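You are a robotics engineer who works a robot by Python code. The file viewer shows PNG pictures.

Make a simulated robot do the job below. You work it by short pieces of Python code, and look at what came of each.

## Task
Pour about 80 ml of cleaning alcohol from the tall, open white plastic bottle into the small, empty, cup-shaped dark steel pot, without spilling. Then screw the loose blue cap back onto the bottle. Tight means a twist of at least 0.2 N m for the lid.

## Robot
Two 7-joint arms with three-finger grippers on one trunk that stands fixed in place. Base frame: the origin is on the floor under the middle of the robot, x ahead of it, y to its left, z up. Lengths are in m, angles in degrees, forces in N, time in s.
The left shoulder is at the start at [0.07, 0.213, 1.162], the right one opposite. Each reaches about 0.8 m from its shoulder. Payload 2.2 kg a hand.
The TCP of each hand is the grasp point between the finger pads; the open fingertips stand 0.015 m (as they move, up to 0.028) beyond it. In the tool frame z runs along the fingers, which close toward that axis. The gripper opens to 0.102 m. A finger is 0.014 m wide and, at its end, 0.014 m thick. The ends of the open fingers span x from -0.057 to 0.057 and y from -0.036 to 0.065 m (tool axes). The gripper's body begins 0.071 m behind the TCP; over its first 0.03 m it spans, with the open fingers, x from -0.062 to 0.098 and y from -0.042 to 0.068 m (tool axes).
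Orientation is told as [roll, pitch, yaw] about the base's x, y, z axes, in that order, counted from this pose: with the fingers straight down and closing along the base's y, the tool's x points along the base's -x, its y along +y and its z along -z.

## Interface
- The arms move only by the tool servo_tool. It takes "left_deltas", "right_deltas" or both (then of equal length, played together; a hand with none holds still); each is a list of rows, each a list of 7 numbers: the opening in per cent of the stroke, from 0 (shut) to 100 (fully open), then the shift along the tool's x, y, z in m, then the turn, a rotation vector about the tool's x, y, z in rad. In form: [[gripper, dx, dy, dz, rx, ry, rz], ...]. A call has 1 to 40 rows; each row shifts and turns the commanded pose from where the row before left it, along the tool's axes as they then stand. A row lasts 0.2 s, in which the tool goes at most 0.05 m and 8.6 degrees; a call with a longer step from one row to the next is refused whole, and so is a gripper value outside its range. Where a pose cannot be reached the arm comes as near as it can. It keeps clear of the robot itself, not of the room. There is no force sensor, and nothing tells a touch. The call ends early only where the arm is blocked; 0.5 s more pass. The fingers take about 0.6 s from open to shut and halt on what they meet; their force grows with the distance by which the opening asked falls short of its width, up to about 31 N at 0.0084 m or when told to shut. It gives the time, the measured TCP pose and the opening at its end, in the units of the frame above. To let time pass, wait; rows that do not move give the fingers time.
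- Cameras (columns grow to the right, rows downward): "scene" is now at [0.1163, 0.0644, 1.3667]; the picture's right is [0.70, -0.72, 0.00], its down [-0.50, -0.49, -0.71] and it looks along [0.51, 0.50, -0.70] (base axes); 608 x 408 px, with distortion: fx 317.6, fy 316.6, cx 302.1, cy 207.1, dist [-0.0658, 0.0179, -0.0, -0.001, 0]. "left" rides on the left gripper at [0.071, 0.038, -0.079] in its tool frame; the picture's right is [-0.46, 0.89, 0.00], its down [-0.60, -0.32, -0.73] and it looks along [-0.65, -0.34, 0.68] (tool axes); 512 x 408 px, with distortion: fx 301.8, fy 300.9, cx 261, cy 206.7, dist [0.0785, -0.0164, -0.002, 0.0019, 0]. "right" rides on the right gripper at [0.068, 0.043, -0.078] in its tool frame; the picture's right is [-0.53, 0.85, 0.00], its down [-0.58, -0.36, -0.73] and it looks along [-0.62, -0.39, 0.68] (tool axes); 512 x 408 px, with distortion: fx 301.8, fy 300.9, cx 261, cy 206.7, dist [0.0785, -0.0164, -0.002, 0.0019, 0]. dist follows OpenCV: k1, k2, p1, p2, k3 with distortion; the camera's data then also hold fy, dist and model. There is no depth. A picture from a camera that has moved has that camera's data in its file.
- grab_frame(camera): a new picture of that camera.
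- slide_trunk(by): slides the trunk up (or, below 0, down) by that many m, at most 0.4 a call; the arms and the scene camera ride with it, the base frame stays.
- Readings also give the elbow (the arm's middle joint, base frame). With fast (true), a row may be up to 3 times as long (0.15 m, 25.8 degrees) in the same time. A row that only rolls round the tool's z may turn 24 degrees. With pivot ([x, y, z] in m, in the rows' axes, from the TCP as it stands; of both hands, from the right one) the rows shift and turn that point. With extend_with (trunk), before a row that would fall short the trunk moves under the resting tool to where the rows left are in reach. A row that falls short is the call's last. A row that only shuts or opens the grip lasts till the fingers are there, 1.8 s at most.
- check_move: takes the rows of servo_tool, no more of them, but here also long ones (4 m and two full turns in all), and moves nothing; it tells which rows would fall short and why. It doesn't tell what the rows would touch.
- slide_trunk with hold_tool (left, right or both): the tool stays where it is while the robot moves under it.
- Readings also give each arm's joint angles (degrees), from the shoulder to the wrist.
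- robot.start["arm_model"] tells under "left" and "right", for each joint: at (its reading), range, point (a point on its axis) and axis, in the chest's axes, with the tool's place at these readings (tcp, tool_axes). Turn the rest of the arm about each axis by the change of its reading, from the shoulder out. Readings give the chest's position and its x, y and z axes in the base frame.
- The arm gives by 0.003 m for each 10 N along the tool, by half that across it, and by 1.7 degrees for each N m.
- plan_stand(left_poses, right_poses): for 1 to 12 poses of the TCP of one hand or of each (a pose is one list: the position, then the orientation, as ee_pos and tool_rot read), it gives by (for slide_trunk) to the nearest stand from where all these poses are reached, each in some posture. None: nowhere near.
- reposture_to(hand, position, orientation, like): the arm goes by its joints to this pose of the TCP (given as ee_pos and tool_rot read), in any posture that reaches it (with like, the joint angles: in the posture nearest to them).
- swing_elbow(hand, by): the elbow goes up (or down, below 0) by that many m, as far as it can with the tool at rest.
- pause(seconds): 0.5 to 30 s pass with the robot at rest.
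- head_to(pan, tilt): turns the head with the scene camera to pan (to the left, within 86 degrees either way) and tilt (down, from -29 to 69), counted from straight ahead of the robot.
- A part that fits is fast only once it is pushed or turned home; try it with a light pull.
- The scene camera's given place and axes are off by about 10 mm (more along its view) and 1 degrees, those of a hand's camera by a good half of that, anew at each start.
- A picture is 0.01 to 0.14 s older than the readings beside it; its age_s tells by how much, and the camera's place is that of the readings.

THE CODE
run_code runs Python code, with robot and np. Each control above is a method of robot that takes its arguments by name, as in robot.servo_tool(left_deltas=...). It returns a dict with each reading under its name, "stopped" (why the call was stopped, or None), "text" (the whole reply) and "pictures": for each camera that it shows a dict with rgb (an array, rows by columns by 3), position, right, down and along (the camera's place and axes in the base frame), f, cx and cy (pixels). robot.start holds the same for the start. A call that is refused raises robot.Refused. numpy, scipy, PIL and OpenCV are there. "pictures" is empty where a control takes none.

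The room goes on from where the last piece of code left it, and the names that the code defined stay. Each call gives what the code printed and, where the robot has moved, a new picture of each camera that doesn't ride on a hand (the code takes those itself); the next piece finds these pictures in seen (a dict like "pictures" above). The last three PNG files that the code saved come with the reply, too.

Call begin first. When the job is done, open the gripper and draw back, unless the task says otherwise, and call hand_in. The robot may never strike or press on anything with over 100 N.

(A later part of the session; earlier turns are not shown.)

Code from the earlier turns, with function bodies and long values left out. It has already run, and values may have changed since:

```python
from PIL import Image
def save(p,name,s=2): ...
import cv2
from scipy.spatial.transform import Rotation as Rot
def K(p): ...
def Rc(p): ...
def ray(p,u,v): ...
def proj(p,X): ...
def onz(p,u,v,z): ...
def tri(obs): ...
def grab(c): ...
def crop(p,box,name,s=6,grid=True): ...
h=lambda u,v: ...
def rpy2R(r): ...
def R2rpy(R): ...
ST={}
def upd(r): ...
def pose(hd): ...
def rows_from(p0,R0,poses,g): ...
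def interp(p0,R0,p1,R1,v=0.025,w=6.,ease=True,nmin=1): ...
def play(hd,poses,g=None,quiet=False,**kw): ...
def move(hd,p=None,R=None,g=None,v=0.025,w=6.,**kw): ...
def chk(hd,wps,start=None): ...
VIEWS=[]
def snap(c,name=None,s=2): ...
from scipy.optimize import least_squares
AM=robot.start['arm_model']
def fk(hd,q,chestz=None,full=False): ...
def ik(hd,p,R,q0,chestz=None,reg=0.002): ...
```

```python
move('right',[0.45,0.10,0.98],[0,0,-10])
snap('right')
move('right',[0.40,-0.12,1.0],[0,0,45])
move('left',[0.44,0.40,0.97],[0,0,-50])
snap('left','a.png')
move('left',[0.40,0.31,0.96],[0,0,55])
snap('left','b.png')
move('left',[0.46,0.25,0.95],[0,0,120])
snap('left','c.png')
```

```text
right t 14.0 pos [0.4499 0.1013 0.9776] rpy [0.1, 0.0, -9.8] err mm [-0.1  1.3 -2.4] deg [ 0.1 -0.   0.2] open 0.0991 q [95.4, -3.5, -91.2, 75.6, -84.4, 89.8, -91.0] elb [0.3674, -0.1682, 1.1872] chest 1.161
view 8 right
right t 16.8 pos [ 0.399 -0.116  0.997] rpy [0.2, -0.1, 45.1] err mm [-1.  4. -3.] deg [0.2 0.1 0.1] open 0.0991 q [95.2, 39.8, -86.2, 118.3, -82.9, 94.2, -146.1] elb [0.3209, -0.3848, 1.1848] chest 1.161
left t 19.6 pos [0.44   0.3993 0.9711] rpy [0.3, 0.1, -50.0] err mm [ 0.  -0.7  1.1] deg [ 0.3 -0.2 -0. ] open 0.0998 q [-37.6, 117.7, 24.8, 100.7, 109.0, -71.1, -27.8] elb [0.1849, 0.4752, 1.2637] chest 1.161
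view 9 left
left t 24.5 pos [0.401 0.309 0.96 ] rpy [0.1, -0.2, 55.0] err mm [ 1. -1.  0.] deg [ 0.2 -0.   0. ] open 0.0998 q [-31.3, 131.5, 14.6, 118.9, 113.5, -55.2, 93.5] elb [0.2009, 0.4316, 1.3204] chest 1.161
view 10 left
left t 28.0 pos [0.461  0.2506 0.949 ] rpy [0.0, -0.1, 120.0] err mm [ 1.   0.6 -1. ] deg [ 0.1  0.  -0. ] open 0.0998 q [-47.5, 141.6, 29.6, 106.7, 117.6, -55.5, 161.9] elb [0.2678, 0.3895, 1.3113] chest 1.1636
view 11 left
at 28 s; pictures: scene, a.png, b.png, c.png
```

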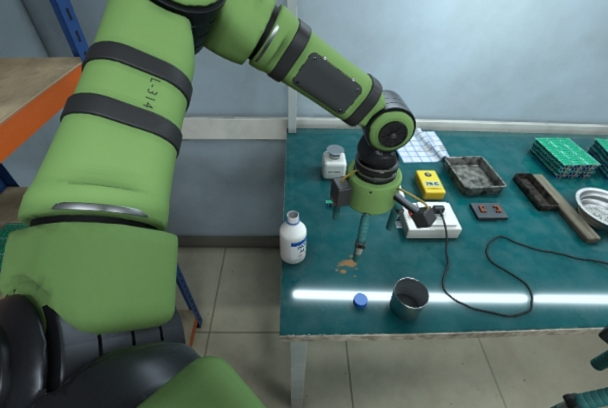

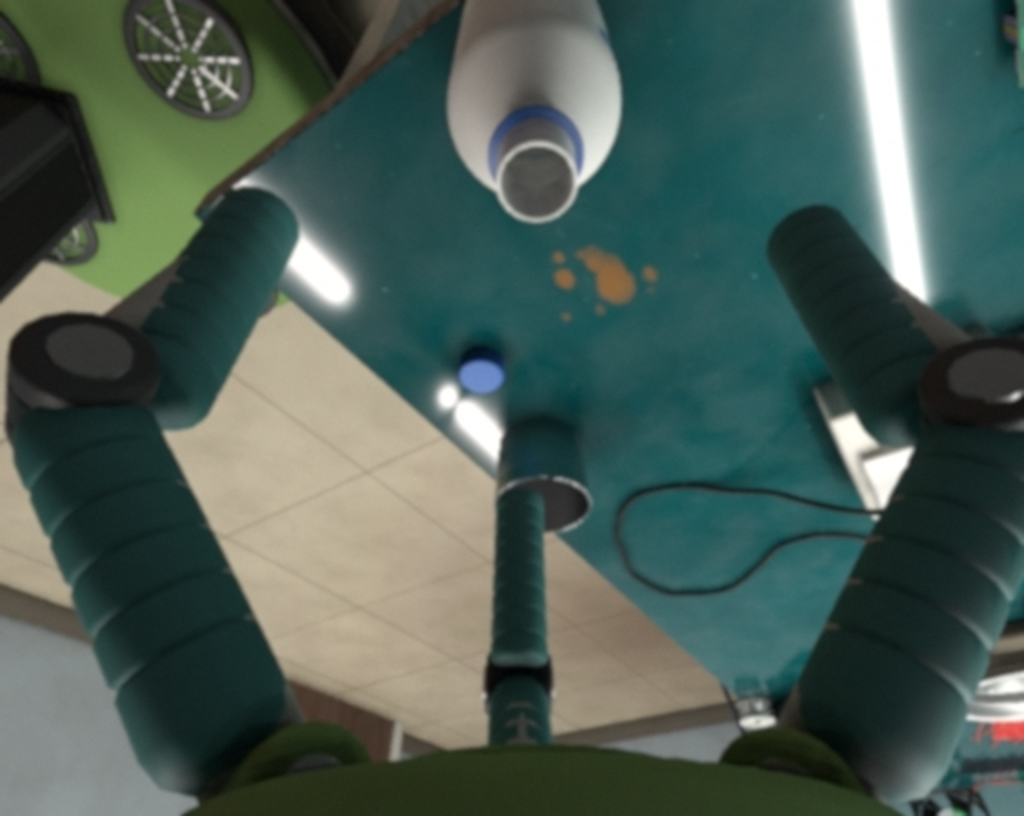

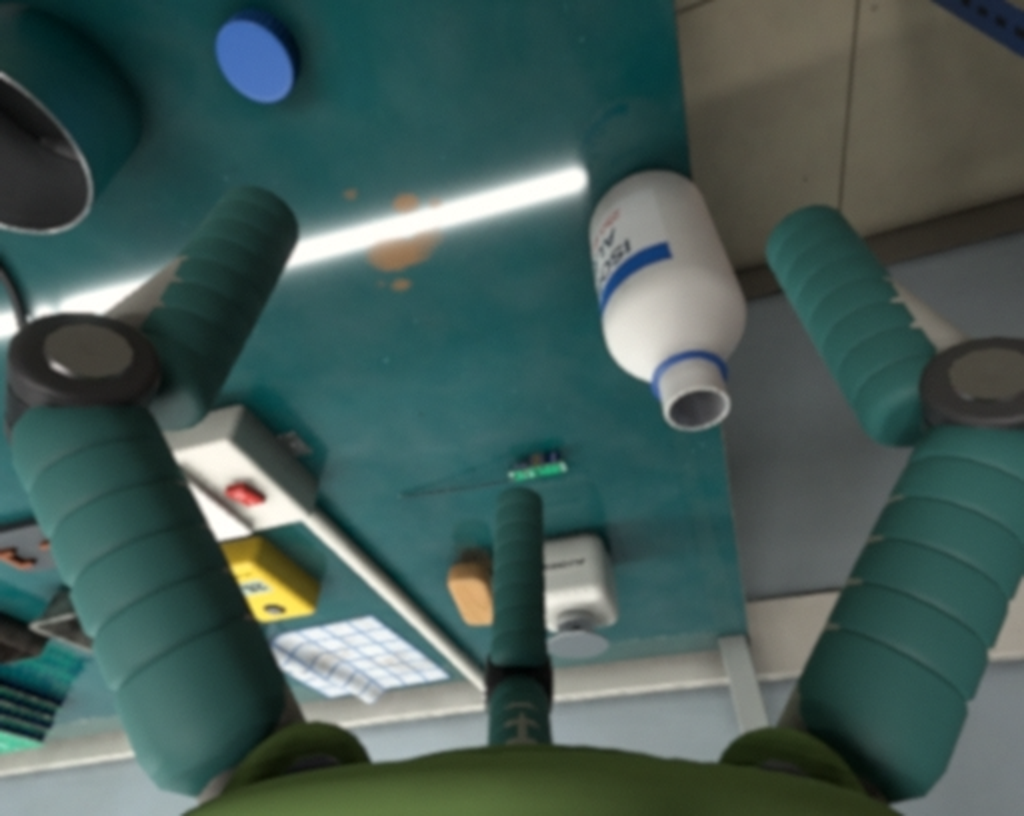

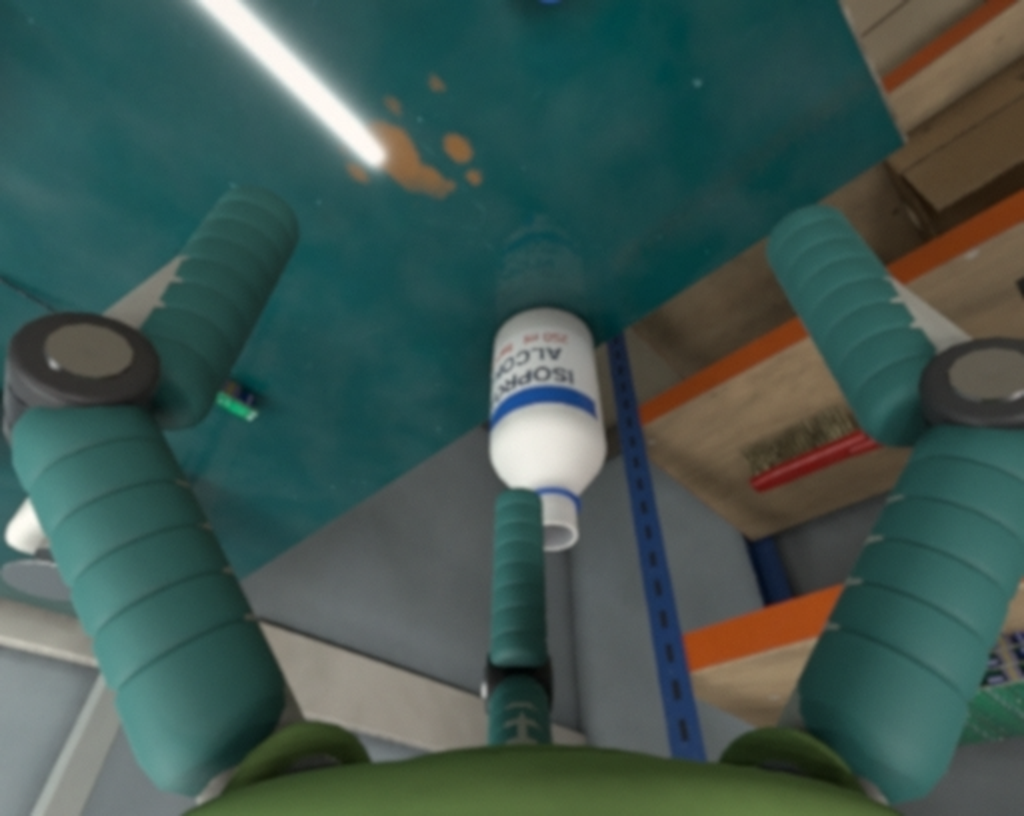

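```python
lab2={3:dict(s1=(687,350),s2=(709,351),s3=(649,342),s4=(656,398),w=(781,210),cap=(643,273),sw=(477,538)),
4:dict(s1=(784,364),s2=(811,366),s3=(739,354),s4=(735,422),w=(940,180),cap=(748,267)),
5:dict(s1=(450,289),s2=(461,272),s3=(423,313),s4=(503,332),w=(303,170),cap=(318,303),mouth=(608,285),sw=(564,527)),
6:dict(s1=(939,138),s2=(988,126),sw=(638,549)),
7:dict(s1=(744,275),s2=(778,268),s3=(685,280),s4=(723,354),w=(812,7),cap=(626,185)),
9:dict(s1=(564,278),s2=(558,257),s3=(566,317),s4=(650,273),w=(384,289),cap=(481,376),mouth=(537,181)),
10:dict(s3=(350,194),s4=(401,285),w=(581,39),cap=(255,60),mouth=(696,408),sw=(244,494)),
11:dict(s1=(457,148),s2=(474,177),s3=(437,84),w=(697,82)),
2:dict(sw=(958,226))}
LAB={i:{k:h(*v) for k,v in d.items()} for i,d in lab2.items()}
LAB[0]=dict(s1=(342.7,270.7),s2=(336.5,269.2),s3=(354.3,275.5),s4=(351.2,255.5),w=(322.8,308.8),cap=(360.2,299.2),mouth=(292.5,213.8),sw=(412,212.7))
LAB[1]=dict(s1=(225.3,96.2),s2=(230.2,88.3),s3=(214.5,107.7),s4=(247.8,117.2),w=(165.5,40.7),cap=(170.6,101.3),mouth=(285.8,70.5),sw=(275,211))
def refine(p,k,uv,r=None):
    im=p['rgb'].astype(float); u,v=uv
    if k[0]=='s' and k!='sw':
        f=im[...,0]-im[...,2]; 
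        iu,iv=int(round(u)),int(round(v)); w=14
        x0,y0=max(iu-w,0),max(iv-w,0); sub=f[y0:iv+w+1,x0:iu+w+1]
        bg=np.percentile(sub,25); pk=f[iv-1:iv+2,iu-1:iu+2].max()
        n,lb=cv2.connectedComponents((sub>(bg+pk)/2).astype(np.uint8),connectivity=4)
        l=lb[iv-y0,iu-x0]
        if l==0: return uv
        m=cv2.dilate((lb==l).astype(np.uint8),np.ones((3,3)))>0
        wt=np.clip(sub-bg,0,pk-bg)*m; yy,xx=np.mgrid[:sub.shape[0],:sub.shape[1]]
        n=((wt*xx).sum()/wt.sum()+x0,(wt*yy).sum()/wt.sum()+y0)
        return n if np.hypot(n[0]-u,n[1]-v)<1.5 else uv
    return uv
for i in LAB:
    for k in LAB[i]: LAB[i][k]=refine(VIEWS[i],k,LAB[i][k])
CAL={c:np.zeros(6) for c in('scene','left','right')}
def cor(p,cal=None,ex=None):
    x=(CAL[p['cam']] if cal is None else cal)
    if ex is not None: x=x+ex
    R=Rc(p); U,_,Vt=np.linalg.svd(R); R=U@Vt
    q=dict(p); q['position']=np.array(p['position'])+R@x[:3]; R2=R@Rot.from_rotvec(x[3:]).as_matrix()
    q['right'],q['down'],q['along']=R2.T; return q
def BA():
    names=sorted({k for d in LAB.values() for k in d}); vi=sorted(LAB)
    X0=np.array([tri([(VIEWS[i],*LAB[i][k]) for i in LAB if k in LAB[i]])[0] for k in names])
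    cams=['scene','left','right']
    def un(x): return {c:x[6*j:6*j+6] for j,c in enumerate(cams)},x[18:18+3*len(names)].reshape(-1,3),x[18+3*len(names):].reshape(-1,6)
    def f(x,pr=False):
        C,X,E=un(x); r=[]
        for j,i in enumerate(vi):
            q=cor(VIEWS[i],C[VIEWS[i]['cam']],E[j]); ks=list(LAB[i])
            e=proj(q,X[[names.index(k) for k in ks]])-np.array([LAB[i][k] for k in ks])
            if pr: print(i,dict(zip(ks,np.linalg.norm(e,axis=1).round(1).tolist())),(E[j,:3]*1000).round(1),np.degrees(E[j,3:]).round(2))
            r+=list((e/np.array([[1.0 if k in('sw','w') else .4] for k in ks])).ravel())
            r+=list(E[j,:3]/0.0005)+list(E[j,3:]/np.radians(.1))
        for c in cams:
            s=1 if c=='scene' else .6
            r+=list(C[c][:3]/(0.007*s))+list(C[c][3:]/np.radians(.7*s))
        zs=[X[names.index(k),2] for k in names if k in('s1','s2','s3','s4','w')]
        r+=list((np.array(zs)-np.mean(zs))/0.0003)
        return np.array(r)
    s=least_squares(f,np.r_[np.zeros(18),X0.ravel(),np.zeros(6*len(vi))],x_scale=0.001)
    f(s.x,True); C,X,E=un(s.x); cov=np.linalg.inv(s.jac.T@s.jac); sd=np.sqrt(np.diag(cov))
    for c in cams: CAL[c]=C[c]; print(c,(C[c][:3]*1000).round(1),np.degrees(C[c][3:]).round(2))
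    for j,k in enumerate(names): print(k,X[j].round(4),(sd[18+3*j:21+3*j]*1000).round(1))
    return dict(zip(names,X)),dict(zip(vi,E))
PT,EX=BA()
```

```text
0 {'s1': 0.5, 's2': 0.6, 's3': 0.3, 's4': 0.5, 'w': 7.5, 'cap': 0.7, 'mouth': 1.7, 'sw': 2.5} [-0.1  0.1  0.1] [ 0.02  0.02 -0.04]
1 {'s1': 0.3, 's2': 0.9, 's3': 0.5, 's4': 0.6, 'w': 11.6, 'cap': 1.9, 'mouth': 0.7, 'sw': 1.5} [ 0.4 -0.8 -0.6] [0.16 0.01 0.15]
2 {'sw': 1.7} [-0.3  0.   0.2] [-0.04 -0.14 -0.02]
3 {'s1': 0.2, 's2': 0.4, 's3': 0.4, 's4': 0.2, 'w': 7.3, 'cap': 1.1, 'sw': 2.2} [-0.1  0.8 -0.1] [-0.21  0.01  0.07]
4 {'s1': 0.3, 's2': 0.5, 's3': 0.3, 's4': 0.5, 'w': 9.1, 'cap': 1.1} [ 0.1 -0.   0.1] [0.07 0.07 0.08]
5 {'s1': 0.7, 's2': 1.1, 's3': 0.5, 's4': 0.7, 'w': 13.5, 'cap': 2.3, 'mouth': 0.8, 'sw': 2.9} [ 0.3 -0.6 -0.2] [-0.02 -0.02  0.11]
6 {'s1': 0.2, 's2': 0.6, 'sw': 3.2} [-0.6 -0.8  0.1] [ 0.08 -0.05 -0.24]
7 {'s1': 0.6, 's2': 0.9, 's3': 0.4, 's4': 0.8, 'w': 15.0, 'cap': 1.7} [ 0.8  0.2 -0.2] [0.19 0.1  0.17]
9 {'s1': 0.4, 's2': 0.7, 's3': 0.4, 's4': 0.7, 'w': 11.7, 'cap': 2.2, 'mouth': 1.2} [1.2 1.2 0.1] [-0.06 -0.08  0.32]
10 {'s3': 3.6, 's4': 1.8, 'w': 62.0, 'cap': 4.7, 'mouth': 0.7, 'sw': 2.8} [-2.1 -1.1 -0.5] [ 0.21  0.39 -1.04]
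11 {'s1': 0.5, 's2': 0.2, 's3': 1.9, 'w': 20.6} [0.1 1.2 1. ] [-0.34 -0.21  0.41]
scene [-11.1  10.8  17.8] [ 0.86  1.09 -1.87]
left [ -8.3  -5.8 -13.1] [-0.94  1.46 -0.75]
right [-1.6  8.7  4.4] [ 1.36 -0.21  1.21]
cap [0.4534 0.2122 0.7653] [0.6 0.7 3.2]
mouth [0.4411 0.4057 0.8776] [0.5 0.6 3. ]
s1 [0.492  0.2901 0.7492] [0.5 0.5 3.2]
s2 [0.4847 0.3035 0.7495] [0.5 0.5 3.2]
s3 [0.5001 0.2624 0.7492] [0.6 0.6 3.2]
s4 [0.5408 0.3027 0.7484] [0.6 0.6 3.2]
sw [0.748  0.2624 0.7792] [2.5 1.3 3.6]
w [0.3887 0.274  0.7482] [0.6 0.7 3.2]
at 28 s; pictures: none, as the robot has not moved
```

```python
del LAB[10]['w']
PT,EX=BA()
def Rside(az,roll,pitch=0):
    # tool z horizontal at azimuth az (pitch down), roll=0: tool x up
    a=np.radians(az);pp=np.radians(pitch); z=np.array([np.cos(a)*np.cos(pp),np.sin(a)*np.cos(pp),-np.sin(pp)])
    x=np.array([0,0,1.]);x=x-z*(x@z);x/=np.linalg.norm(x); y=np.cross(z,x)
    return np.array([x,y,z]).T@Rot.from_euler('z',roll,degrees=True).as_matrix()
print(Rside(60,0).round(2))
for cz in(1.16,1.05,0.95):
  for az in(45,60,75):
    q,e=ik('right',np.array([0.441,0.405,0.805]),Rside(az,0),[60,10,-60,50,0,0,0],cz)
    print(cz,az,q.round(0),round(e,2),fk('right',q,cz,True)[2][3].round(3))
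```

```text
0 {'s1': 0.0, 's2': 0.1, 's3': 0.2, 's4': 0.2, 'w': 0.3, 'cap': 0.4, 'mouth': 0.3, 'sw': 0.8} [-0.  0.  0.] [ 0.    0.01 -0.02]
1 {'s1': 0.1, 's2': 0.2, 's3': 0.1, 's4': 0.1, 'w': 0.3, 'cap': 0.1, 'mouth': 0.2, 'sw': 0.5} [ 0.3  0.  -0. ] [-0.04  0.09  0.01]
2 {'sw': 0.7} [-0.1 -0.1  0.1] [ 0.01 -0.05 -0.02]
3 {'s1': 0.1, 's2': 0.1, 's3': 0.1, 's4': 0.1, 'w': 0.4, 'cap': 0.1, 'sw': 0.3} [-0.1  0.1  0. ] [-0.03 -0.03  0.  ]
4 {'s1': 0.0, 's2': 0.1, 's3': 0.1, 's4': 0.1, 'w': 0.5, 'cap': 0.1} [-0.   0.1  0.1] [-0.02 -0.01  0.01]
5 {'s1': 0.1, 's2': 0.1, 's3': 0.1, 's4': 0.1, 'w': 0.6, 'cap': 0.3, 'mouth': 0.3, 'sw': 0.0} [ 0.   0.1 -0.1] [ 0.03 -0.02  0.03]
6 {'s1': 0.2, 's2': 0.1, 'sw': 0.7} [0.  0.1 0.1] [-0.02  0.   -0.01]
7 {'s1': 0.1, 's2': 0.0, 's3': 0.1, 's4': 0.1, 'w': 0.3, 'cap': 0.0} [ 0.3 -0.2 -0.2] [0.06 0.06 0.01]
9 {'s1': 0.1, 's2': 0.1, 's3': 0.1, 's4': 0.1, 'w': 0.6, 'cap': 0.2, 'mouth': 0.0} [-0.2  0.2  0. ] [-0.06 -0.04 -0.  ]
10 {'s3': 0.3, 's4': 0.1, 'cap': 0.2, 'mouth': 0.1, 'sw': 0.6} [ 0.  -0.3 -0. ] [ 0.06  0.01 -0.02]
11 {'s1': 0.1, 's2': 0.1, 's3': 0.1, 'w': 0.5} [-0.1 -0.1 -0. ] [ 0.03 -0.03 -0.  ]
scene [-2.4  0.9  6.6] [ 0.18  0.42 -0.8 ]
left [-0.6  1.2 -9.2] [0.34 0.04 0.13]
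right [ 2.3 -0.9  6.5] [ 0.03 -0.42 -0.2 ]
cap [0.4525 0.2127 0.7596] [0.6 0.7 3.2]
mouth [0.4429 0.4062 0.8828] [0.5 0.6 3. ]
s1 [0.4903 0.2886 0.7458] [0.5 0.5 3.2]
s2 [0.4831 0.3019 0.7459] [0.5 0.5 3.2]
s3 [0.4984 0.2617 0.7458] [0.6 0.6 3.2]
s4 [0.5389 0.302  0.7459] [0.6 0.6 3.2]
sw [0.7326 0.2583 0.7858] [2.4 1.2 3.6]
w [0.3854 0.2577 0.7458] [0.6 0.7 3.2]
[[ 0.    0.87  0.5 ]
 [ 0.   -0.5   0.87]
 [ 1.    0.    0.  ]]
1.16 45 [ 35. -23. -90.  47. -72. -28. -65.] 6.69 [ 0.225 -0.069  0.943]
1.16 60 [ 39. -23. -90.  43. -96. -18. -40.] 5.41 [ 0.237 -0.069  0.953]
1.16 75 [  43.  -23.  -90.   38. -146.  -16.   12.] 5.42 [ 0.251 -0.069  0.964]
1.05 45 [ 45. -23. -90.  60. -50. -35. -84.] 4.21 [ 0.257 -0.069  0.86 ]
1.05 60 [ 48. -23. -90.  55. -60. -20. -69.] 2.27 [ 0.269 -0.069  0.873]
1.05 75 [  52.  -23.  -88.   47.   44.   10. -172.] 1.85 [ 0.28  -0.069  0.886]
0.95 45 [ 58. -23. -90.  71. -29. -43. -93.] 3.52 [ 0.297 -0.069  0.811]
0.95 60 [ 62. -23. -90.  65. -29. -27. -89.] 1.04 [ 0.305 -0.069  0.824]
0.95 75 [ 66. -23. -91.  56. -67.  -7. -46.] 0.0 [ 0.313 -0.069  0.841]
at 28 s; pictures: none, as the robot has not moved
```

```python
rng=np.random.default_rng(0)
def iks(hd,p,R,cz,n=12):
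    rg=np.array(AM[hd]['range'],float); out=[]
    for _ in range(n):
        q,e=ik(hd,np.array(p),R,rng.uniform(rg[:,0]*.8,rg[:,1]*.8),cz)
        if e<0.05:
            # maximise the margin
            mid=rg.mean(1); hw=(rg[:,1]-rg[:,0])/2
            def f(q):
                P,RR=fk(hd,q,cz); return np.r_[(P-p)*100,Rot.from_matrix(RR@R.T).as_rotvec()*20,0.3*((q-mid)/hw)**3]
            q=least_squares(f,q,bounds=(rg[:,0],rg[:,1])).x
            if not any(np.abs(q-o).max()<10 for o in out): out.append(q)
    return out
# up = tool direction 120 deg  -> roll=-120
for cz in(1.16,1.05):
  for az in(-40,-20,0):
    for q in iks('left',[0.443,0.406,0.805],Rside(az,-120),cz,8):
        print(cz,az,q.round(0),fk('left',q,cz,True)[2][3].round(3))
for cz in(1.16,1.05,1.0):
    for q in iks('right',[0.4525,0.2127,0.775],rpy2R([0,0,0]),cz,6):
        print('cap',cz,q.round(0),fk('right',q,cz,True)[2][3].round(3))
```

```text
1.16 -40 [   2.   22.   41.   62.  105.  -87. -162.] [0.103 0.343 0.888]
1.16 -40 [  1.  62. -39.  62.  15.  65. -21.] [0.096 0.472 1.004]
1.16 -20 [  -5.    7.   48.   82.  101.  -69. -157.] [0.064 0.271 0.863]
1.16 -20 [-18.  25.  24.  82. -47.  48.  11.] [0.011 0.35  0.896]
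1.16 0 [-25.  19.  18.  95. 153. -20. 170.] [-0.022  0.321  0.892]
1.16 0 [-25.  20.  17.  95. -23.  20. -13.] [-0.023  0.326  0.895]
1.16 0 [ -9.  67. -47.  95.  89.  55. -87.] [0.069 0.483 1.021]
1.16 0 [ -12.   -2.   42.   95.  102.  -42. -158.] [0.028 0.22  0.86 ]
1.16 0 [  57.   -6.  134.   95.   29. -113.  172.] [0.314 0.204 0.98 ]
1.05 -40 [  31.   87.  -80.   87. -139.  -60.  149.] [0.097 0.513 1.015]
1.05 -40 [-17.  40.  27.  87. -46.  62.  29.] [0.03  0.419 0.831]
1.05 -20 [ -11.   12.   45.  105.   98.  -61. -133.] [0.034 0.297 0.761]
1.05 -20 [  6.  91. -62. 105.  76.  53. -62.] [0.085 0.515 1.034]
1.05 -20 [   4.   91.  -60.  105. -104.  -54.  118.] [0.086 0.515 1.034]
1.05 0 [-34.  32.  21. 118. -56.   2.  33.] [-0.048  0.381  0.827]
1.05 0 [  4.  89. -61. 118. -73. -61.  87.] [0.086 0.514 1.02 ]
1.05 0 [  4.  89. -60. 118. 107.  61. -93.] [0.086 0.514 1.02 ]
1.05 0 [-27.  17.  29. 118. -92.  19.  61.] [-0.035  0.316  0.785]
at 28 s; pictures: none, as the robot has not moved
```

```python
for cz in(1.25,1.16,1.1,1.05,1.0,0.95):
    o=[]
    for p in([0.4525,0.2127,0.772],[0.44,0.19,0.772],[0.42,0.19,0.89],[0.41,0.21,0.89],[0.40,0.23,0.89]):
        q,e=ik('right',np.array(p),rpy2R([0,0,0]),[90,-14,-94,68,-88,86,-97],cz)
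        P,RR=fk('right',q,cz)
        o.append((round(np.linalg.norm(P-p)*1000,1),round(np.degrees(np.linalg.norm(Rot.from_matrix(RR@rpy2R([0,0,0]).T).as_rotvec())),1),q[[1,3]].round(0).tolist()))
    print(cz,[tuple(map(str,x)) for x in o])
print(robot.plan_stand(right_poses=[[0.4525,0.2127,0.772,0,0,0]])['text'])
print(robot.plan_stand(right_poses=[[0.4525,0.2127,0.772,5,0,0]])['text'])
print(chk('right',[([0.4525,0.2127,0.85],[0,0,0]),([0.4525,0.2127,0.772],[0,0,0])]))
```

```text
1.25 [('34.1', '9.1', '[-23.0, 37.0]'), ('20.9', '5.7', '[-23.0, 36.0]'), ('1.3', '0.4', '[-23.0, 49.0]'), ('8.5', '2.5', '[-23.0, 52.0]'), ('16.1', '4.8', '[-23.0, 55.0]')]
1.16 [('20.1', '5.8', '[-23.0, 44.0]'), ('7.6', '2.3', '[-23.0, 44.0]'), ('0.0', '0.0', '[-22.0, 57.0]'), ('4.6', '1.4', '[-23.0, 57.0]'), ('12.6', '3.8', '[-23.0, 60.0]')]
1.1 [('15.0', '4.5', '[-23.0, 48.0]'), ('2.8', '0.8', '[-23.0, 48.0]'), ('0.0', '0.0', '[-21.0, 59.0]'), ('4.1', '1.2', '[-23.0, 58.0]'), ('12.1', '3.7', '[-23.0, 61.0]')]
1.05 [('12.7', '3.8', '[-23.0, 50.0]'), ('0.6', '0.2', '[-23.0, 50.0]'), ('0.0', '0.0', '[-21.0, 57.0]'), ('4.6', '1.4', '[-23.0, 57.0]'), ('12.5', '3.8', '[-23.0, 60.0]')]
1.0 [('11.7', '3.6', '[-23.0, 50.0]'), ('0.0', '0.0', '[-23.0, 52.0]'), ('0.0', '0.0', '[-22.0, 54.0]'), ('6.1', '1.9', '[-23.0, 55.0]'), ('13.8', '4.2', '[-23.0, 58.0]')]
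0.95 [('11.9', '3.6', '[-23.0, 50.0]'), ('0.0', '0.0', '[-23.0, 51.0]'), ('1.8', '0.5', '[-23.0, 49.0]'), ('8.8', '2.7', '[-23.0, 52.0]'), ('16.2', '5.0', '[-23.0, 55.0]')]
by: None
by: None
right hand would fall short: row 1, 2 (row 1: the arm would meet the other arm; short by 0.105 m and 13.0 degrees; no clear posture reaches the last pose from here; it does with the tool turned by [30.0, 0.0, 0.0] degrees about the base axes; with extend_with the robot looks for a place from which the rows are in reach)
at 28 s; pictures: scene
```

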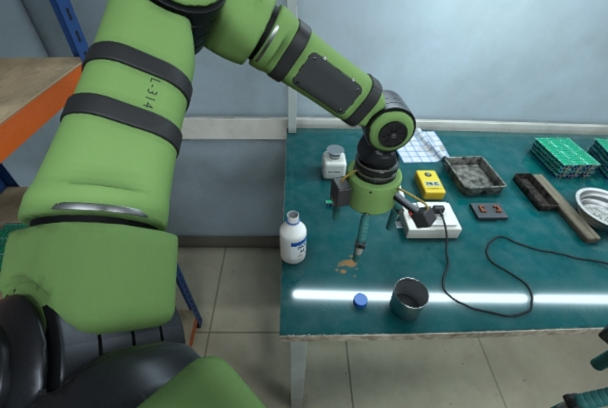

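```python
S=cor(VIEWS[0])
print('foot',onz(S,*h(400,652),0.0).round(3))
V11=cor(VIEWS[11])
# upright: intersect the vertical planes from two views
o1,d1=ray(S,*h(270,360)); o2,d2=ray(V11,*h(655,520))
A=np.array([d1[:2],-d2[:2]]).T; t=np.linalg.solve(A,(o2-o1)[:2]); print('upright',(o1+d1*t[0]).round(3))
U=(o1+d1*t[0])
for nm,uv,uv2 in[('top',(165,115),(82,185)),('mid',(277,375),(222,495)),('low',(345,525),(325,600))]:
    o,d=ray(S,*h(*uv)); tt=np.linalg.norm((U-o)[:2])/np.linalg.norm(d[:2]); P=o+d*tt
    print(nm,P.round(3),onz(S,*h(*uv2),P[2]).round(3))
upd(robot.head_to(pan=86,tilt=35)); snap('scene','a.png')
upd(robot.head_to(pan=30,tilt=50)); snap('scene')
```

```text
foot [0.261 0.819 0.   ]
upright [0.269 0.813 0.84 ]
top [0.27  0.812 1.149] [0.168 0.693 1.149]
mid [0.269 0.813 0.814] [0.134 0.662 0.814]
low [0.269 0.813 0.479] [0.174 0.707 0.479]
view 12 scene
view 13 scene
at 31 s; pictures: scene, a.png
```

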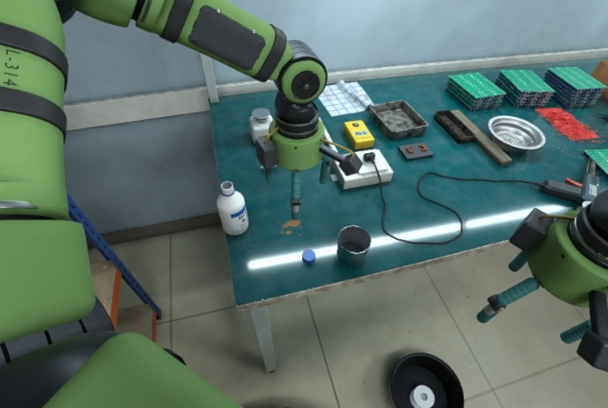

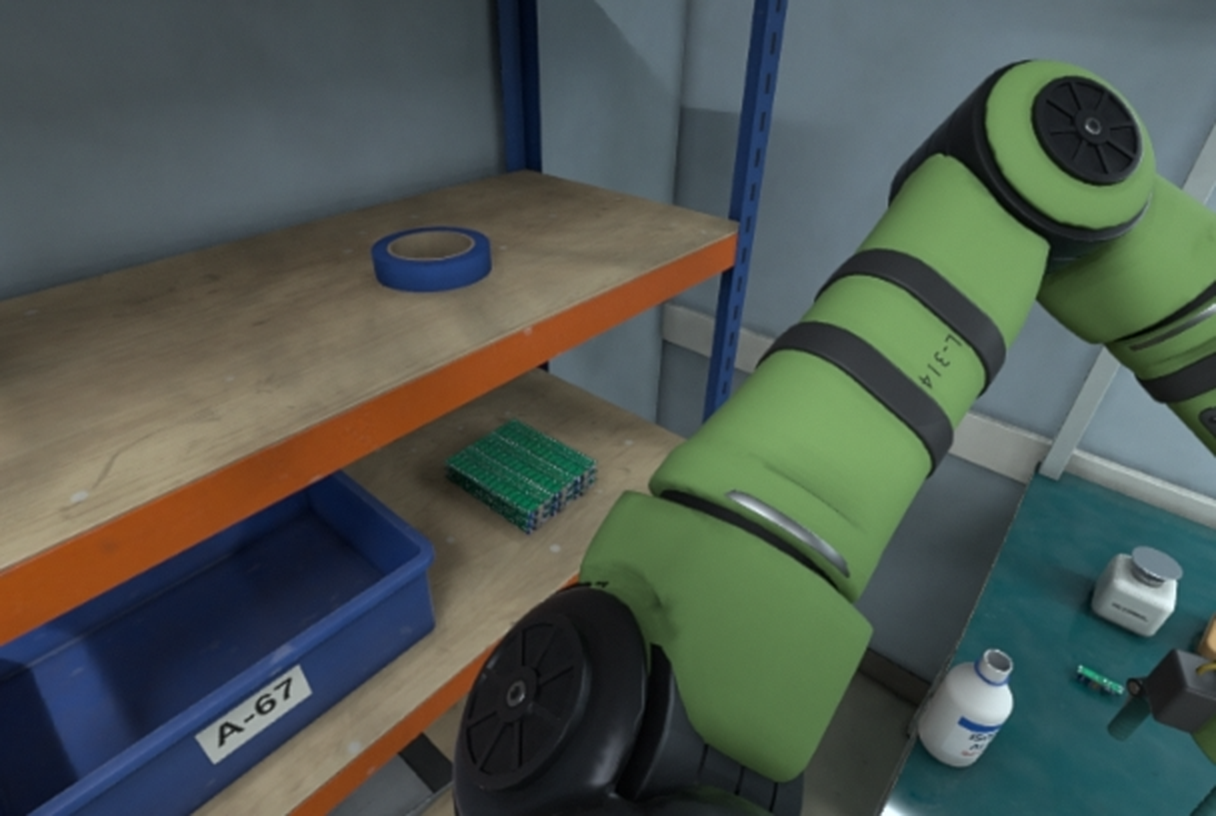

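```python
S12=cor(VIEWS[12])
for uv in[(737,232),(400,385),(0,572)]: 
    P=onz(S12,*h(*uv),1.149); print(P.round(3),round(P[1]-P[0],3))
def camtool(hd):
    p=[v for v in VIEWS if v['cam']==hd][0]; q=cor(p); tp,tR=p['tool']
    return tR.T@(q['position']-tp),tR.T@Rc(q)
def lookpose(hd,T,az,el,dist,off=15,roll=0):
    # ray to the target has azimuth az, depression el; target shows 'off' degrees above picture centre
    c,Rct=camtool(hd); a,e=np.radians(az),np.radians(el)
    d=np.array([np.cos(a)*np.cos(e),np.sin(a)*np.cos(e),-np.sin(e)]); right=np.array([-np.sin(a),np.cos(a),0]); down=np.cross(d,right)
    Rw=np.array([right,down,d]).T@Rot.from_euler('z',roll,degrees=True).as_matrix()@Rot.from_euler('x',-off,degrees=True).as_matrix()
    R=Rw@Rct.T; return np.array(T)-d*dist-R@c,R
for args in[([0.47,0.26,0.746],0,95,0.30,12),([0.47,0.26,0.746],0,30,0.33,20),([0.443,0.406,0.88],0,88,0.2,10)]:
    p,R=lookpose('left',*args); print(p.round(3),R2rpy(R).round(0),R[:,2].round(2))
    q,e=ik('left',p,R,[-31,131,14,118,113,-55,60]); print(q.round(0),round(e,2),fk('left',q,None,True)[2][3].round(3))
for args in[([0.49,0.2,0.746],10,90,0.30,12),([0.47,0.28,0.746],50,32,0.36,20)]:
    p,R=lookpose('right',*args); print(p.round(3),R2rpy(R).round(0),R[:,2].round(2))
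    q,e=ik('right',p,R,ST['right_joint angles']); print(q.round(0),round(e,2),fk('right',q,None,True)[2][3].round(3))
```

```text
[0.255 0.784 1.149] 0.53
[-0.054  0.477  1.149] 0.531
[-0.214  0.318  1.149] 0.532
[0.509 0.261 0.924] [21. 34. 35.] [-0.64 -0.01 -0.77]
[-66. 147.  38.  73. 138. -85.  48.] 6.69 [0.319 0.363 1.25 ]
[0.304 0.261 0.888] [-17. -29.  32.] [ 0.55 -0.01 -0.83]
[-14.  98. -20. 144.  40. -45. 100.] 6.44 [0.105 0.513 1.19 ]
[0.459 0.407 0.961] [18. 30. 33.] [-0.57 -0.01 -0.82]
[-66. 147.  20.  55. 142. -97.  24.] 0.53 [0.317 0.369 1.244]
[0.511 0.204 0.94 ] [21. 29. 48.] [-0.57 -0.09 -0.82]
[  87.  -23.  -90.   27.  -70.   94. -168.] 9.62 [ 0.336 -0.069  1.15 ]
[0.341 0.127 0.913] [-18. -26.  87.] [ 0.33  0.4  -0.86]
[  81.    7.  -97.  122. -131.   76. -142.] 0.0 [ 0.369 -0.22   1.113]
at 31 s; pictures: none, as the robot has not moved
```

```python
def simpath(hd,wps,q0=None,cz=None):
    q=np.array(ST[hd+'_joint angles'] if q0 is None else q0,float); p0,R0=fk(hd,q,cz)
    for p,R in wps:
        R=rpy2R(R) if np.ndim(R)==1 else R; em=0; sh=-1
        for pp,RR in interp(p0,R0,np.array(p,float),R,0.04,10,False):
            q,e=ik(hd,pp,RR,q,cz); em=max(em,e); el=fk(hd,q,cz,True)[2][3]; sh=max(sh,el[1]-el[0])
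        print(q.round(0),'maxerr',round(em,2),'elbow',el.round(3),'max y-x',round(sh,3)); p0,R0=np.array(p,float),R
    return q
pA,RA=lookpose('left',[0.48,0.26,0.746],-20,32,0.30,20); print(pA.round(3),R2rpy(RA).round(0))
pA2,RA2=lookpose('left',[0.48,0.26,0.746],100,85,0.28,12); print(pA2.round(3),R2rpy(RA2).round(0))
pB,RB=lookpose('left',[0.443,0.406,0.883],170,88,0.2,10); print(pB.round(3),R2rpy(RB).round(0))
pC,RC=lookpose('left',[0.443,0.406,0.883],-90,88,0.2,10); print(pC.round(3),R2rpy(RC).round(0))
simpath('left',[(pA2,RA2)]); print(chk('left',[(pA2,RA2)]))
simpath('left',[([0.46,0.3,1.0],[0,0,0]),(pC,RC)]);print(chk('left',[([0.46,0.3,1.0],[0,0,0]),(pC,RC)]))
```

```text
[0.353 0.308 0.878] [-16. -27.  12.]
[0.477 0.269 0.908] [ 15.  26. 131.]
[0.427 0.407 0.964] [  18.   30. -157.]
[0.444 0.39  0.964] [ 18.  30. -57.]
[-62. 120.  38.  98. 133. -47. 138.] maxerr 0.0 elbow [0.226 0.467 1.22 ] max y-x 0.24
every row is in reach
[-48. 126.  43. 104. 111. -74.  38.] maxerr 0.0 elbow [0.229 0.444 1.278] max y-x 0.215
[-51. 135.  32. 110.  85. -83.  -9.] maxerr 0.0 elbow [0.258 0.417 1.285] max y-x 0.203
every row is in reach
at 31 s; pictures: scene
```

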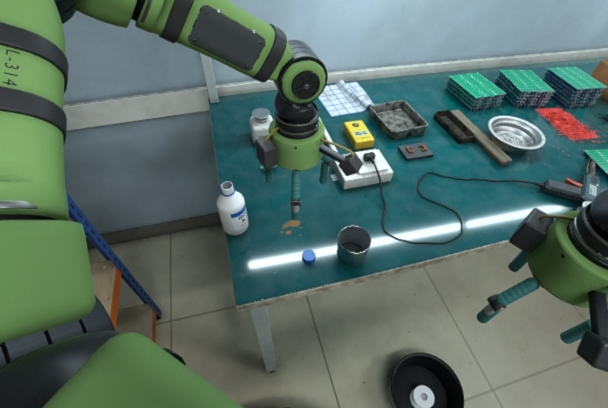

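```python
move('left',pA2,RA2); snap('left','a.png')
move('left',[0.46,0.3,1.0],[0,0,0])
pC,RC=lookpose('left',[0.443,0.406,0.883],-90,88,0.205,10)
move('left',pC,RC); p=snap('left','b.png')
u,v=proj(cor(p),PT['mouth'])[0]; print(u,v); crop(p,(int(u)-55,int(v)-55,int(u)+55,int(v)+55),'c.png',8)
```

```text
left t 33.2 pos [0.4783 0.2703 0.9072] rpy [14.6, 26.0, 131.4] err mm [ 1.3  1.4 -0.9] deg [ 0. -0.  0.] open 0.0998 q [-60.7, 120.6, 36.0, 97.7, 134.4, -46.0, 136.6] elb [0.2295, 0.4658, 1.2225] chest 1.1633
view 14 left
left t 39.2 pos [0.4605 0.2996 0.9986] rpy [0.0, -0.2, 0.1] err mm [ 0.5 -0.4 -1.4] deg [ 0.  -0.2  0.1] open 0.0998 q [-47.5, 126.9, 41.8, 104.1, 111.2, -73.5, 37.6] elb [0.2284, 0.4433, 1.2801] chest 1.1645
left t 42.8 pos [0.4462 0.3917 0.9659] rpy [18.0, 30.3, -56.8] err mm [ 1.8  1.9 -2.7] deg [ 0.2 -0.2  0.2] open 0.0998 q [-49.8, 135.4, 30.9, 109.7, 86.3, -83.2, -8.9] elb [0.2588, 0.4143, 1.2874] chest 1.1616
view 15 left
258.06947505572714 153.83776472410818
at 43 s; pictures: scene, a.png, b.png, c.png
```

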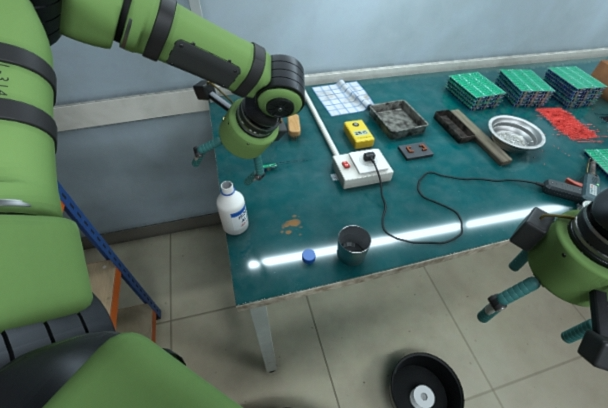

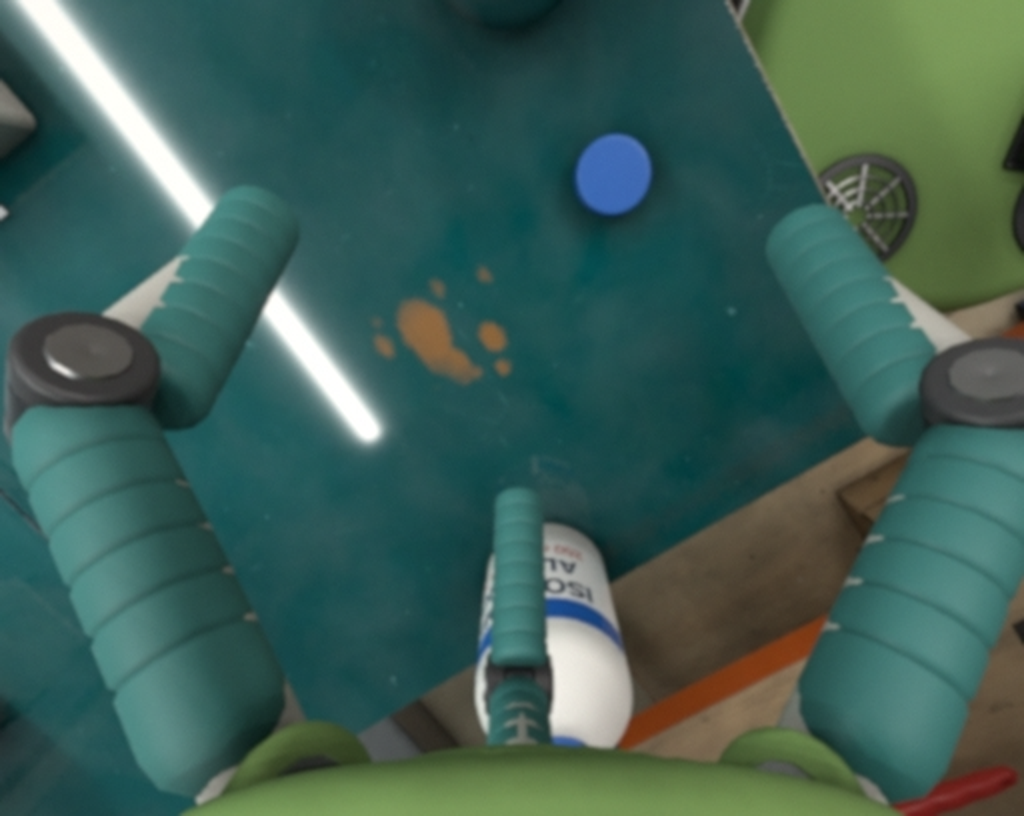

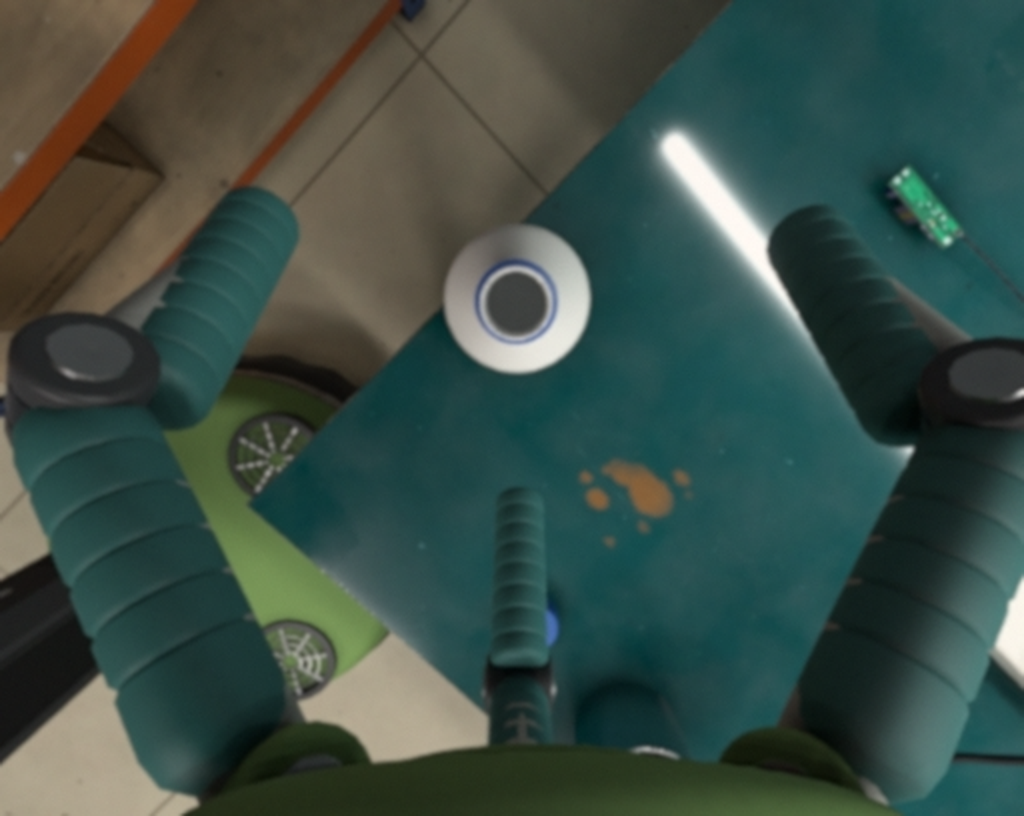

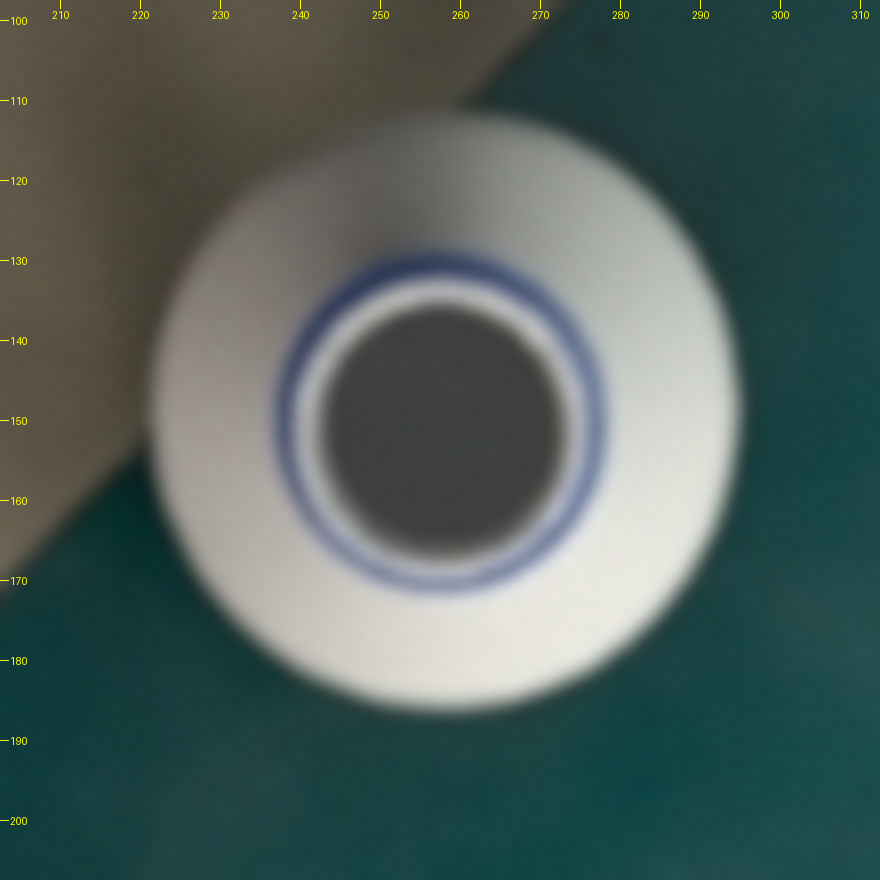

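```python
def addlab(i,d,two=True):
    LAB[i]={k:refine(VIEWS[i],k,h(*v) if two else v) for k,v in d.items()}
addlab(14,dict(s1=(492,336),s2=(503,367),s3=(485,274),s4=(385,347),w=(731,311),cap=(614,174)))
addlab(15,dict(s1=(597,498),s2=(586,477),s3=(609,542),s4=(681,478),w=(422,546),mouth=(516,303)))
PT,EX=BA()
def mont(items,name,half=22,s=10,lo=30,hi=140):
    ims=[]
    for i,X in items:
        p=VIEWS[i]; u,v=proj(cor(p),X)[0]; u,v=int(u),int(v)
        a=np.array(Image.fromarray(p['rgb']).crop((u-half,v-half,u+half,v+half))).astype(float)
        a=np.clip((a-lo)/(hi-lo),0,1)*255
        ims.append(cv2.resize(a.astype(np.uint8),None,fx=s,fy=s,interpolation=cv2.INTER_CUBIC))
    Image.fromarray(np.hstack(ims)).save(name)
mont([(1,PT['mouth']),(5,PT['mouth']),(9,PT['mouth'])],'a.png')
```

```text
0 {'s1': 0.0, 's2': 0.1, 's3': 0.1, 's4': 0.2, 'w': 0.3, 'cap': 0.4, 'mouth': 0.3, 'sw': 0.8} [-0. -0.  0.] [ 0.    0.01 -0.01]
1 {'s1': 0.1, 's2': 0.2, 's3': 0.1, 's4': 0.2, 'w': 0.2, 'cap': 0.1, 'mouth': 0.2, 'sw': 0.5} [ 0.3  0.  -0. ] [-0.03  0.11  0.  ]
2 {'sw': 1.0} [-0.1 -0.1  0.1] [ 0.03 -0.06 -0.04]
3 {'s1': 0.1, 's2': 0.1, 's3': 0.0, 's4': 0.1, 'w': 0.4, 'cap': 0.1, 'sw': 0.3} [-0.1  0.1  0. ] [-0.04 -0.02  0.01]
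4 {'s1': 0.0, 's2': 0.1, 's3': 0.1, 's4': 0.1, 'w': 0.6, 'cap': 0.1} [0.  0.1 0.1] [-0.03 -0.    0.02]
5 {'s1': 0.0, 's2': 0.2, 's3': 0.1, 's4': 0.2, 'w': 0.6, 'cap': 0.3, 'mouth': 0.3, 'sw': 0.1} [ 0.1  0.1 -0.1] [0.03 0.   0.03]
6 {'s1': 0.2, 's2': 0.1, 'sw': 0.6} [-0.   0.1  0.1] [-0.02  0.   -0.01]
7 {'s1': 0.0, 's2': 0.0, 's3': 0.1, 's4': 0.0, 'w': 0.5, 'cap': 0.1} [ 0.3 -0.2 -0.2] [0.05 0.06 0.01]
9 {'s1': 0.1, 's2': 0.1, 's3': 0.1, 's4': 0.2, 'w': 0.6, 'cap': 0.2, 'mouth': 0.1} [-0.3  0.2 -0. ] [-0.05 -0.03 -0.01]
10 {'s3': 0.3, 's4': 0.1, 'cap': 0.2, 'mouth': 0.2, 'sw': 0.7} [ 0.2 -0.2 -0.2] [ 0.05  0.04 -0.03]
11 {'s1': 0.1, 's2': 0.1, 's3': 0.1, 'w': 0.5} [-0. -0.  0.] [ 0.   -0.01  0.  ]
14 {'s1': 0.0, 's2': 0.0, 's3': 0.1, 's4': 0.1, 'w': 0.4, 'cap': 0.2} [-0.4 -0.3  0. ] [ 0.05 -0.07 -0.01]
15 {'s1': 0.1, 's2': 0.1, 's3': 0.1, 's4': 0.2, 'w': 0.2, 'mouth': 0.3} [0.1 0.2 0.2] [-0.03 -0.04  0.03]
scene [-2.8 -0.1  5.6] [ 0.23  0.45 -0.7 ]
left [ -0.2   2.7 -10.3] [ 0.36 -0.09  0.27]
right [3.  0.1 5. ] [-0.01 -0.49 -0.12]
cap [0.452  0.213  0.7619] [0.5 0.6 1.5]
mouth [0.4429 0.4063 0.8851] [0.4 0.4 1.1]
s1 [0.4899 0.2887 0.7481] [0.4 0.4 1.5]
s2 [0.4827 0.302  0.7482] [0.4 0.4 1.5]
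s3 [0.4979 0.2619 0.7482] [0.5 0.4 1.5]
s4 [0.5385 0.3021 0.7482] [0.5 0.4 1.6]
sw [0.7317 0.2579 0.7883] [2.3 1.1 2.2]
w [0.3851 0.2582 0.7481] [0.6 0.6 1.5]
at 43 s; pictures: a.png
```

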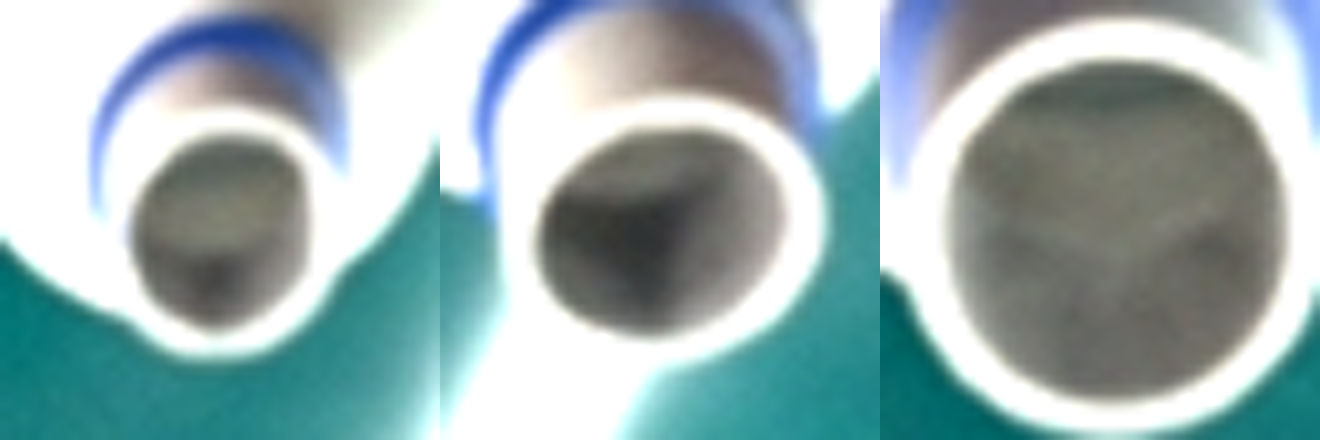

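```python
from scipy.ndimage import map_coordinates, gaussian_filter
from PIL import ImageDraw
def CV(i): return cor(VIEWS[i],ex=EX.get(i))
def circ(c,r,n=90,R=np.eye(3)):
    a=np.linspace(0,2*np.pi,n,endpoint=False); return np.array(c)+r*(np.outer(np.cos(a),R[:,0])+np.outer(np.sin(a),R[:,1]))
def overlay(q,curves,center,half,s=6,gain=1,dot=1):
    u,v=proj(q,center)[0]; x0,y0=int(u)-half,int(v)-half
    a=np.array(Image.fromarray(q['rgb']).crop((x0,y0,x0+2*half,y0+2*half)))
    a=np.clip(a.astype(float)*gain,0,255).astype(np.uint8)
    im=Image.fromarray(a).resize((2*half*s,2*half*s),Image.BICUBIC); d=ImageDraw.Draw(im)
    for cu in curves:
        for x,y in proj(q,cu):
            X,Y=(x-x0+.5)*s,(y-y0+.5)*s; d.ellipse([X-dot,Y-dot,X+dot,Y+dot],fill='red')
    return im
def hcat(ims,name):
    W=sum(i.width for i in ims);H=max(i.height for i in ims); o=Image.new('RGB',(W,H)); x=0
    for i in ims: o.paste(i,(x,0)); x+=i.width
    o.save(name)
def edgepts(q,X,feat,mode,w=4):
    P=proj(q,X); c=P.mean(0); T=np.roll(P,-1,0)-np.roll(P,1,0); N=np.c_[T[:,1],-T[:,0]]; N/=np.linalg.norm(N,axis=1)[:,None]
    N*=np.sign(((P-c)*N).sum(1))[:,None]
    t=np.arange(-w,w+.01,.1); out=[];sc=[]
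    for p,n in zip(P,N):
        pts=p+np.outer(t,n); pr=map_coordinates(feat,[pts[:,1],pts[:,0]],order=1,mode='nearest')
        from scipy.ndimage import gaussian_filter1d as g1
        s={'ridge':-g1(pr,7,order=2),'fall':-g1(pr,6,order=1),'rise':g1(pr,6,order=1)}[mode]
        k=np.argmax(s[6:-6])+6; out.append(pts[k]); sc.append(s[k])
    return np.array(out),np.array(sc)
def fitcirc(obs,x0):
    # obs: list of (q,pts); horizontal circle x,y,z,r
    rays=[(np.array(q['position']),np.array([ray(q,*p)[1] for p in pts])) for q,pts in obs]
    def f(x):
        r=[]
        for o,D in rays:
            P=o+D*((x[2]-o[2])/D[:,2])[:,None]; r+=list(np.hypot(P[:,0]-x[0],P[:,1]-x[1])-x[3])
        return np.array(r)*1000
    s=least_squares(f,x0,loss='soft_l1',f_scale=.3,x_scale=.001); return s.x,np.median(np.abs(s.fun))
gray=lambda q:q['rgb'].astype(float).mean(2)
x=np.array([*tri([(CV(3),*h(482,328)),(CV(4),*h(542,338)),(CV(6),*h(529,175)),(CV(7),*h(416,326))])[0],0.036]); print(x)
for it in range(3):
    obs=[]
    for i in(2,3,4,6,7):
        q=CV(i); P,sc=edgepts(q,circ(x[:3],x[3]),gray(q),'ridge',5 if it==0 else 3); k=(sc>np.percentile(sc,35))&(P[:,1]>1); obs.append((q,P[k]))
    x,e=fitcirc(obs,x); print('pot',x.round(4),e)
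POT=x
x=np.array([*PT['cap'],0.015])
for it in range(3):
    obs=[]
    for i in(3,4,7,10,14,5):
        q=CV(i); P,sc=edgepts(q,circ(x[:3],x[3]),q['rgb'][...,2].astype(float),'fall',3); k=sc>np.percentile(sc,25); obs.append((q,P[k]))
    x,e=fitcirc(obs,x); print('cap',x.round(4),e)
CAP=x
x=np.array([*PT['mouth'],0.0105])
for it in range(3):
    obs=[]
    for i in(1,5,9,10,15):
        q=CV(i); P,sc=edgepts(q,circ(x[:3],x[3]),gray(q),'rise',3); k=sc>np.percentile(sc,25); obs.append((q,P[k]))
    x,e=fitcirc(obs,x); print('mouth inner',x.round(4),e)
MO=x
TZ=0.748
hcat([overlay(CV(i),[circ(POT[:3],POT[3],40),circ([*POT[:2],TZ],0.032,40)],POT[:3]-[0,0,.02],80,4,1.6) for i in(4,6)],'a.png')
prof=[(0.0,0.029),(0.085,0.029),(0.1,0.024),(0.118,0.015),(0.137,0.0125)]
hcat([overlay(CV(i),[circ([*MO[:2],TZ+z],r,40) for z,r in prof],[*MO[:2],0.83],75,4) for i in(10,11,5)],'b.png')
```

```text
[0.50725387 0.13638475 0.80654615 0.036     ]
pot [0.51   0.1369 0.8082 0.0344] 0.31781429811362016
pot [0.5102 0.1369 0.8083 0.0343] 0.34021710147908585
pot [0.5101 0.1369 0.8083 0.0343] 0.3358333441617761
cap [0.4524 0.2132 0.7627 0.0146] 0.23813644073718537
cap [0.4524 0.2132 0.7627 0.0146] 0.2534705051970617
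cap [0.4524 0.2132 0.7627 0.0146] 0.2503497554087316
mouth inner [0.4429 0.406  0.8858 0.0101] 0.1596377988142706
mouth inner [0.4429 0.406  0.8858 0.0101] 0.1748937099051405
mouth inner [0.4429 0.406  0.8858 0.0101] 0.1727457323897133
at 43 s; pictures: a.png, b.png
```

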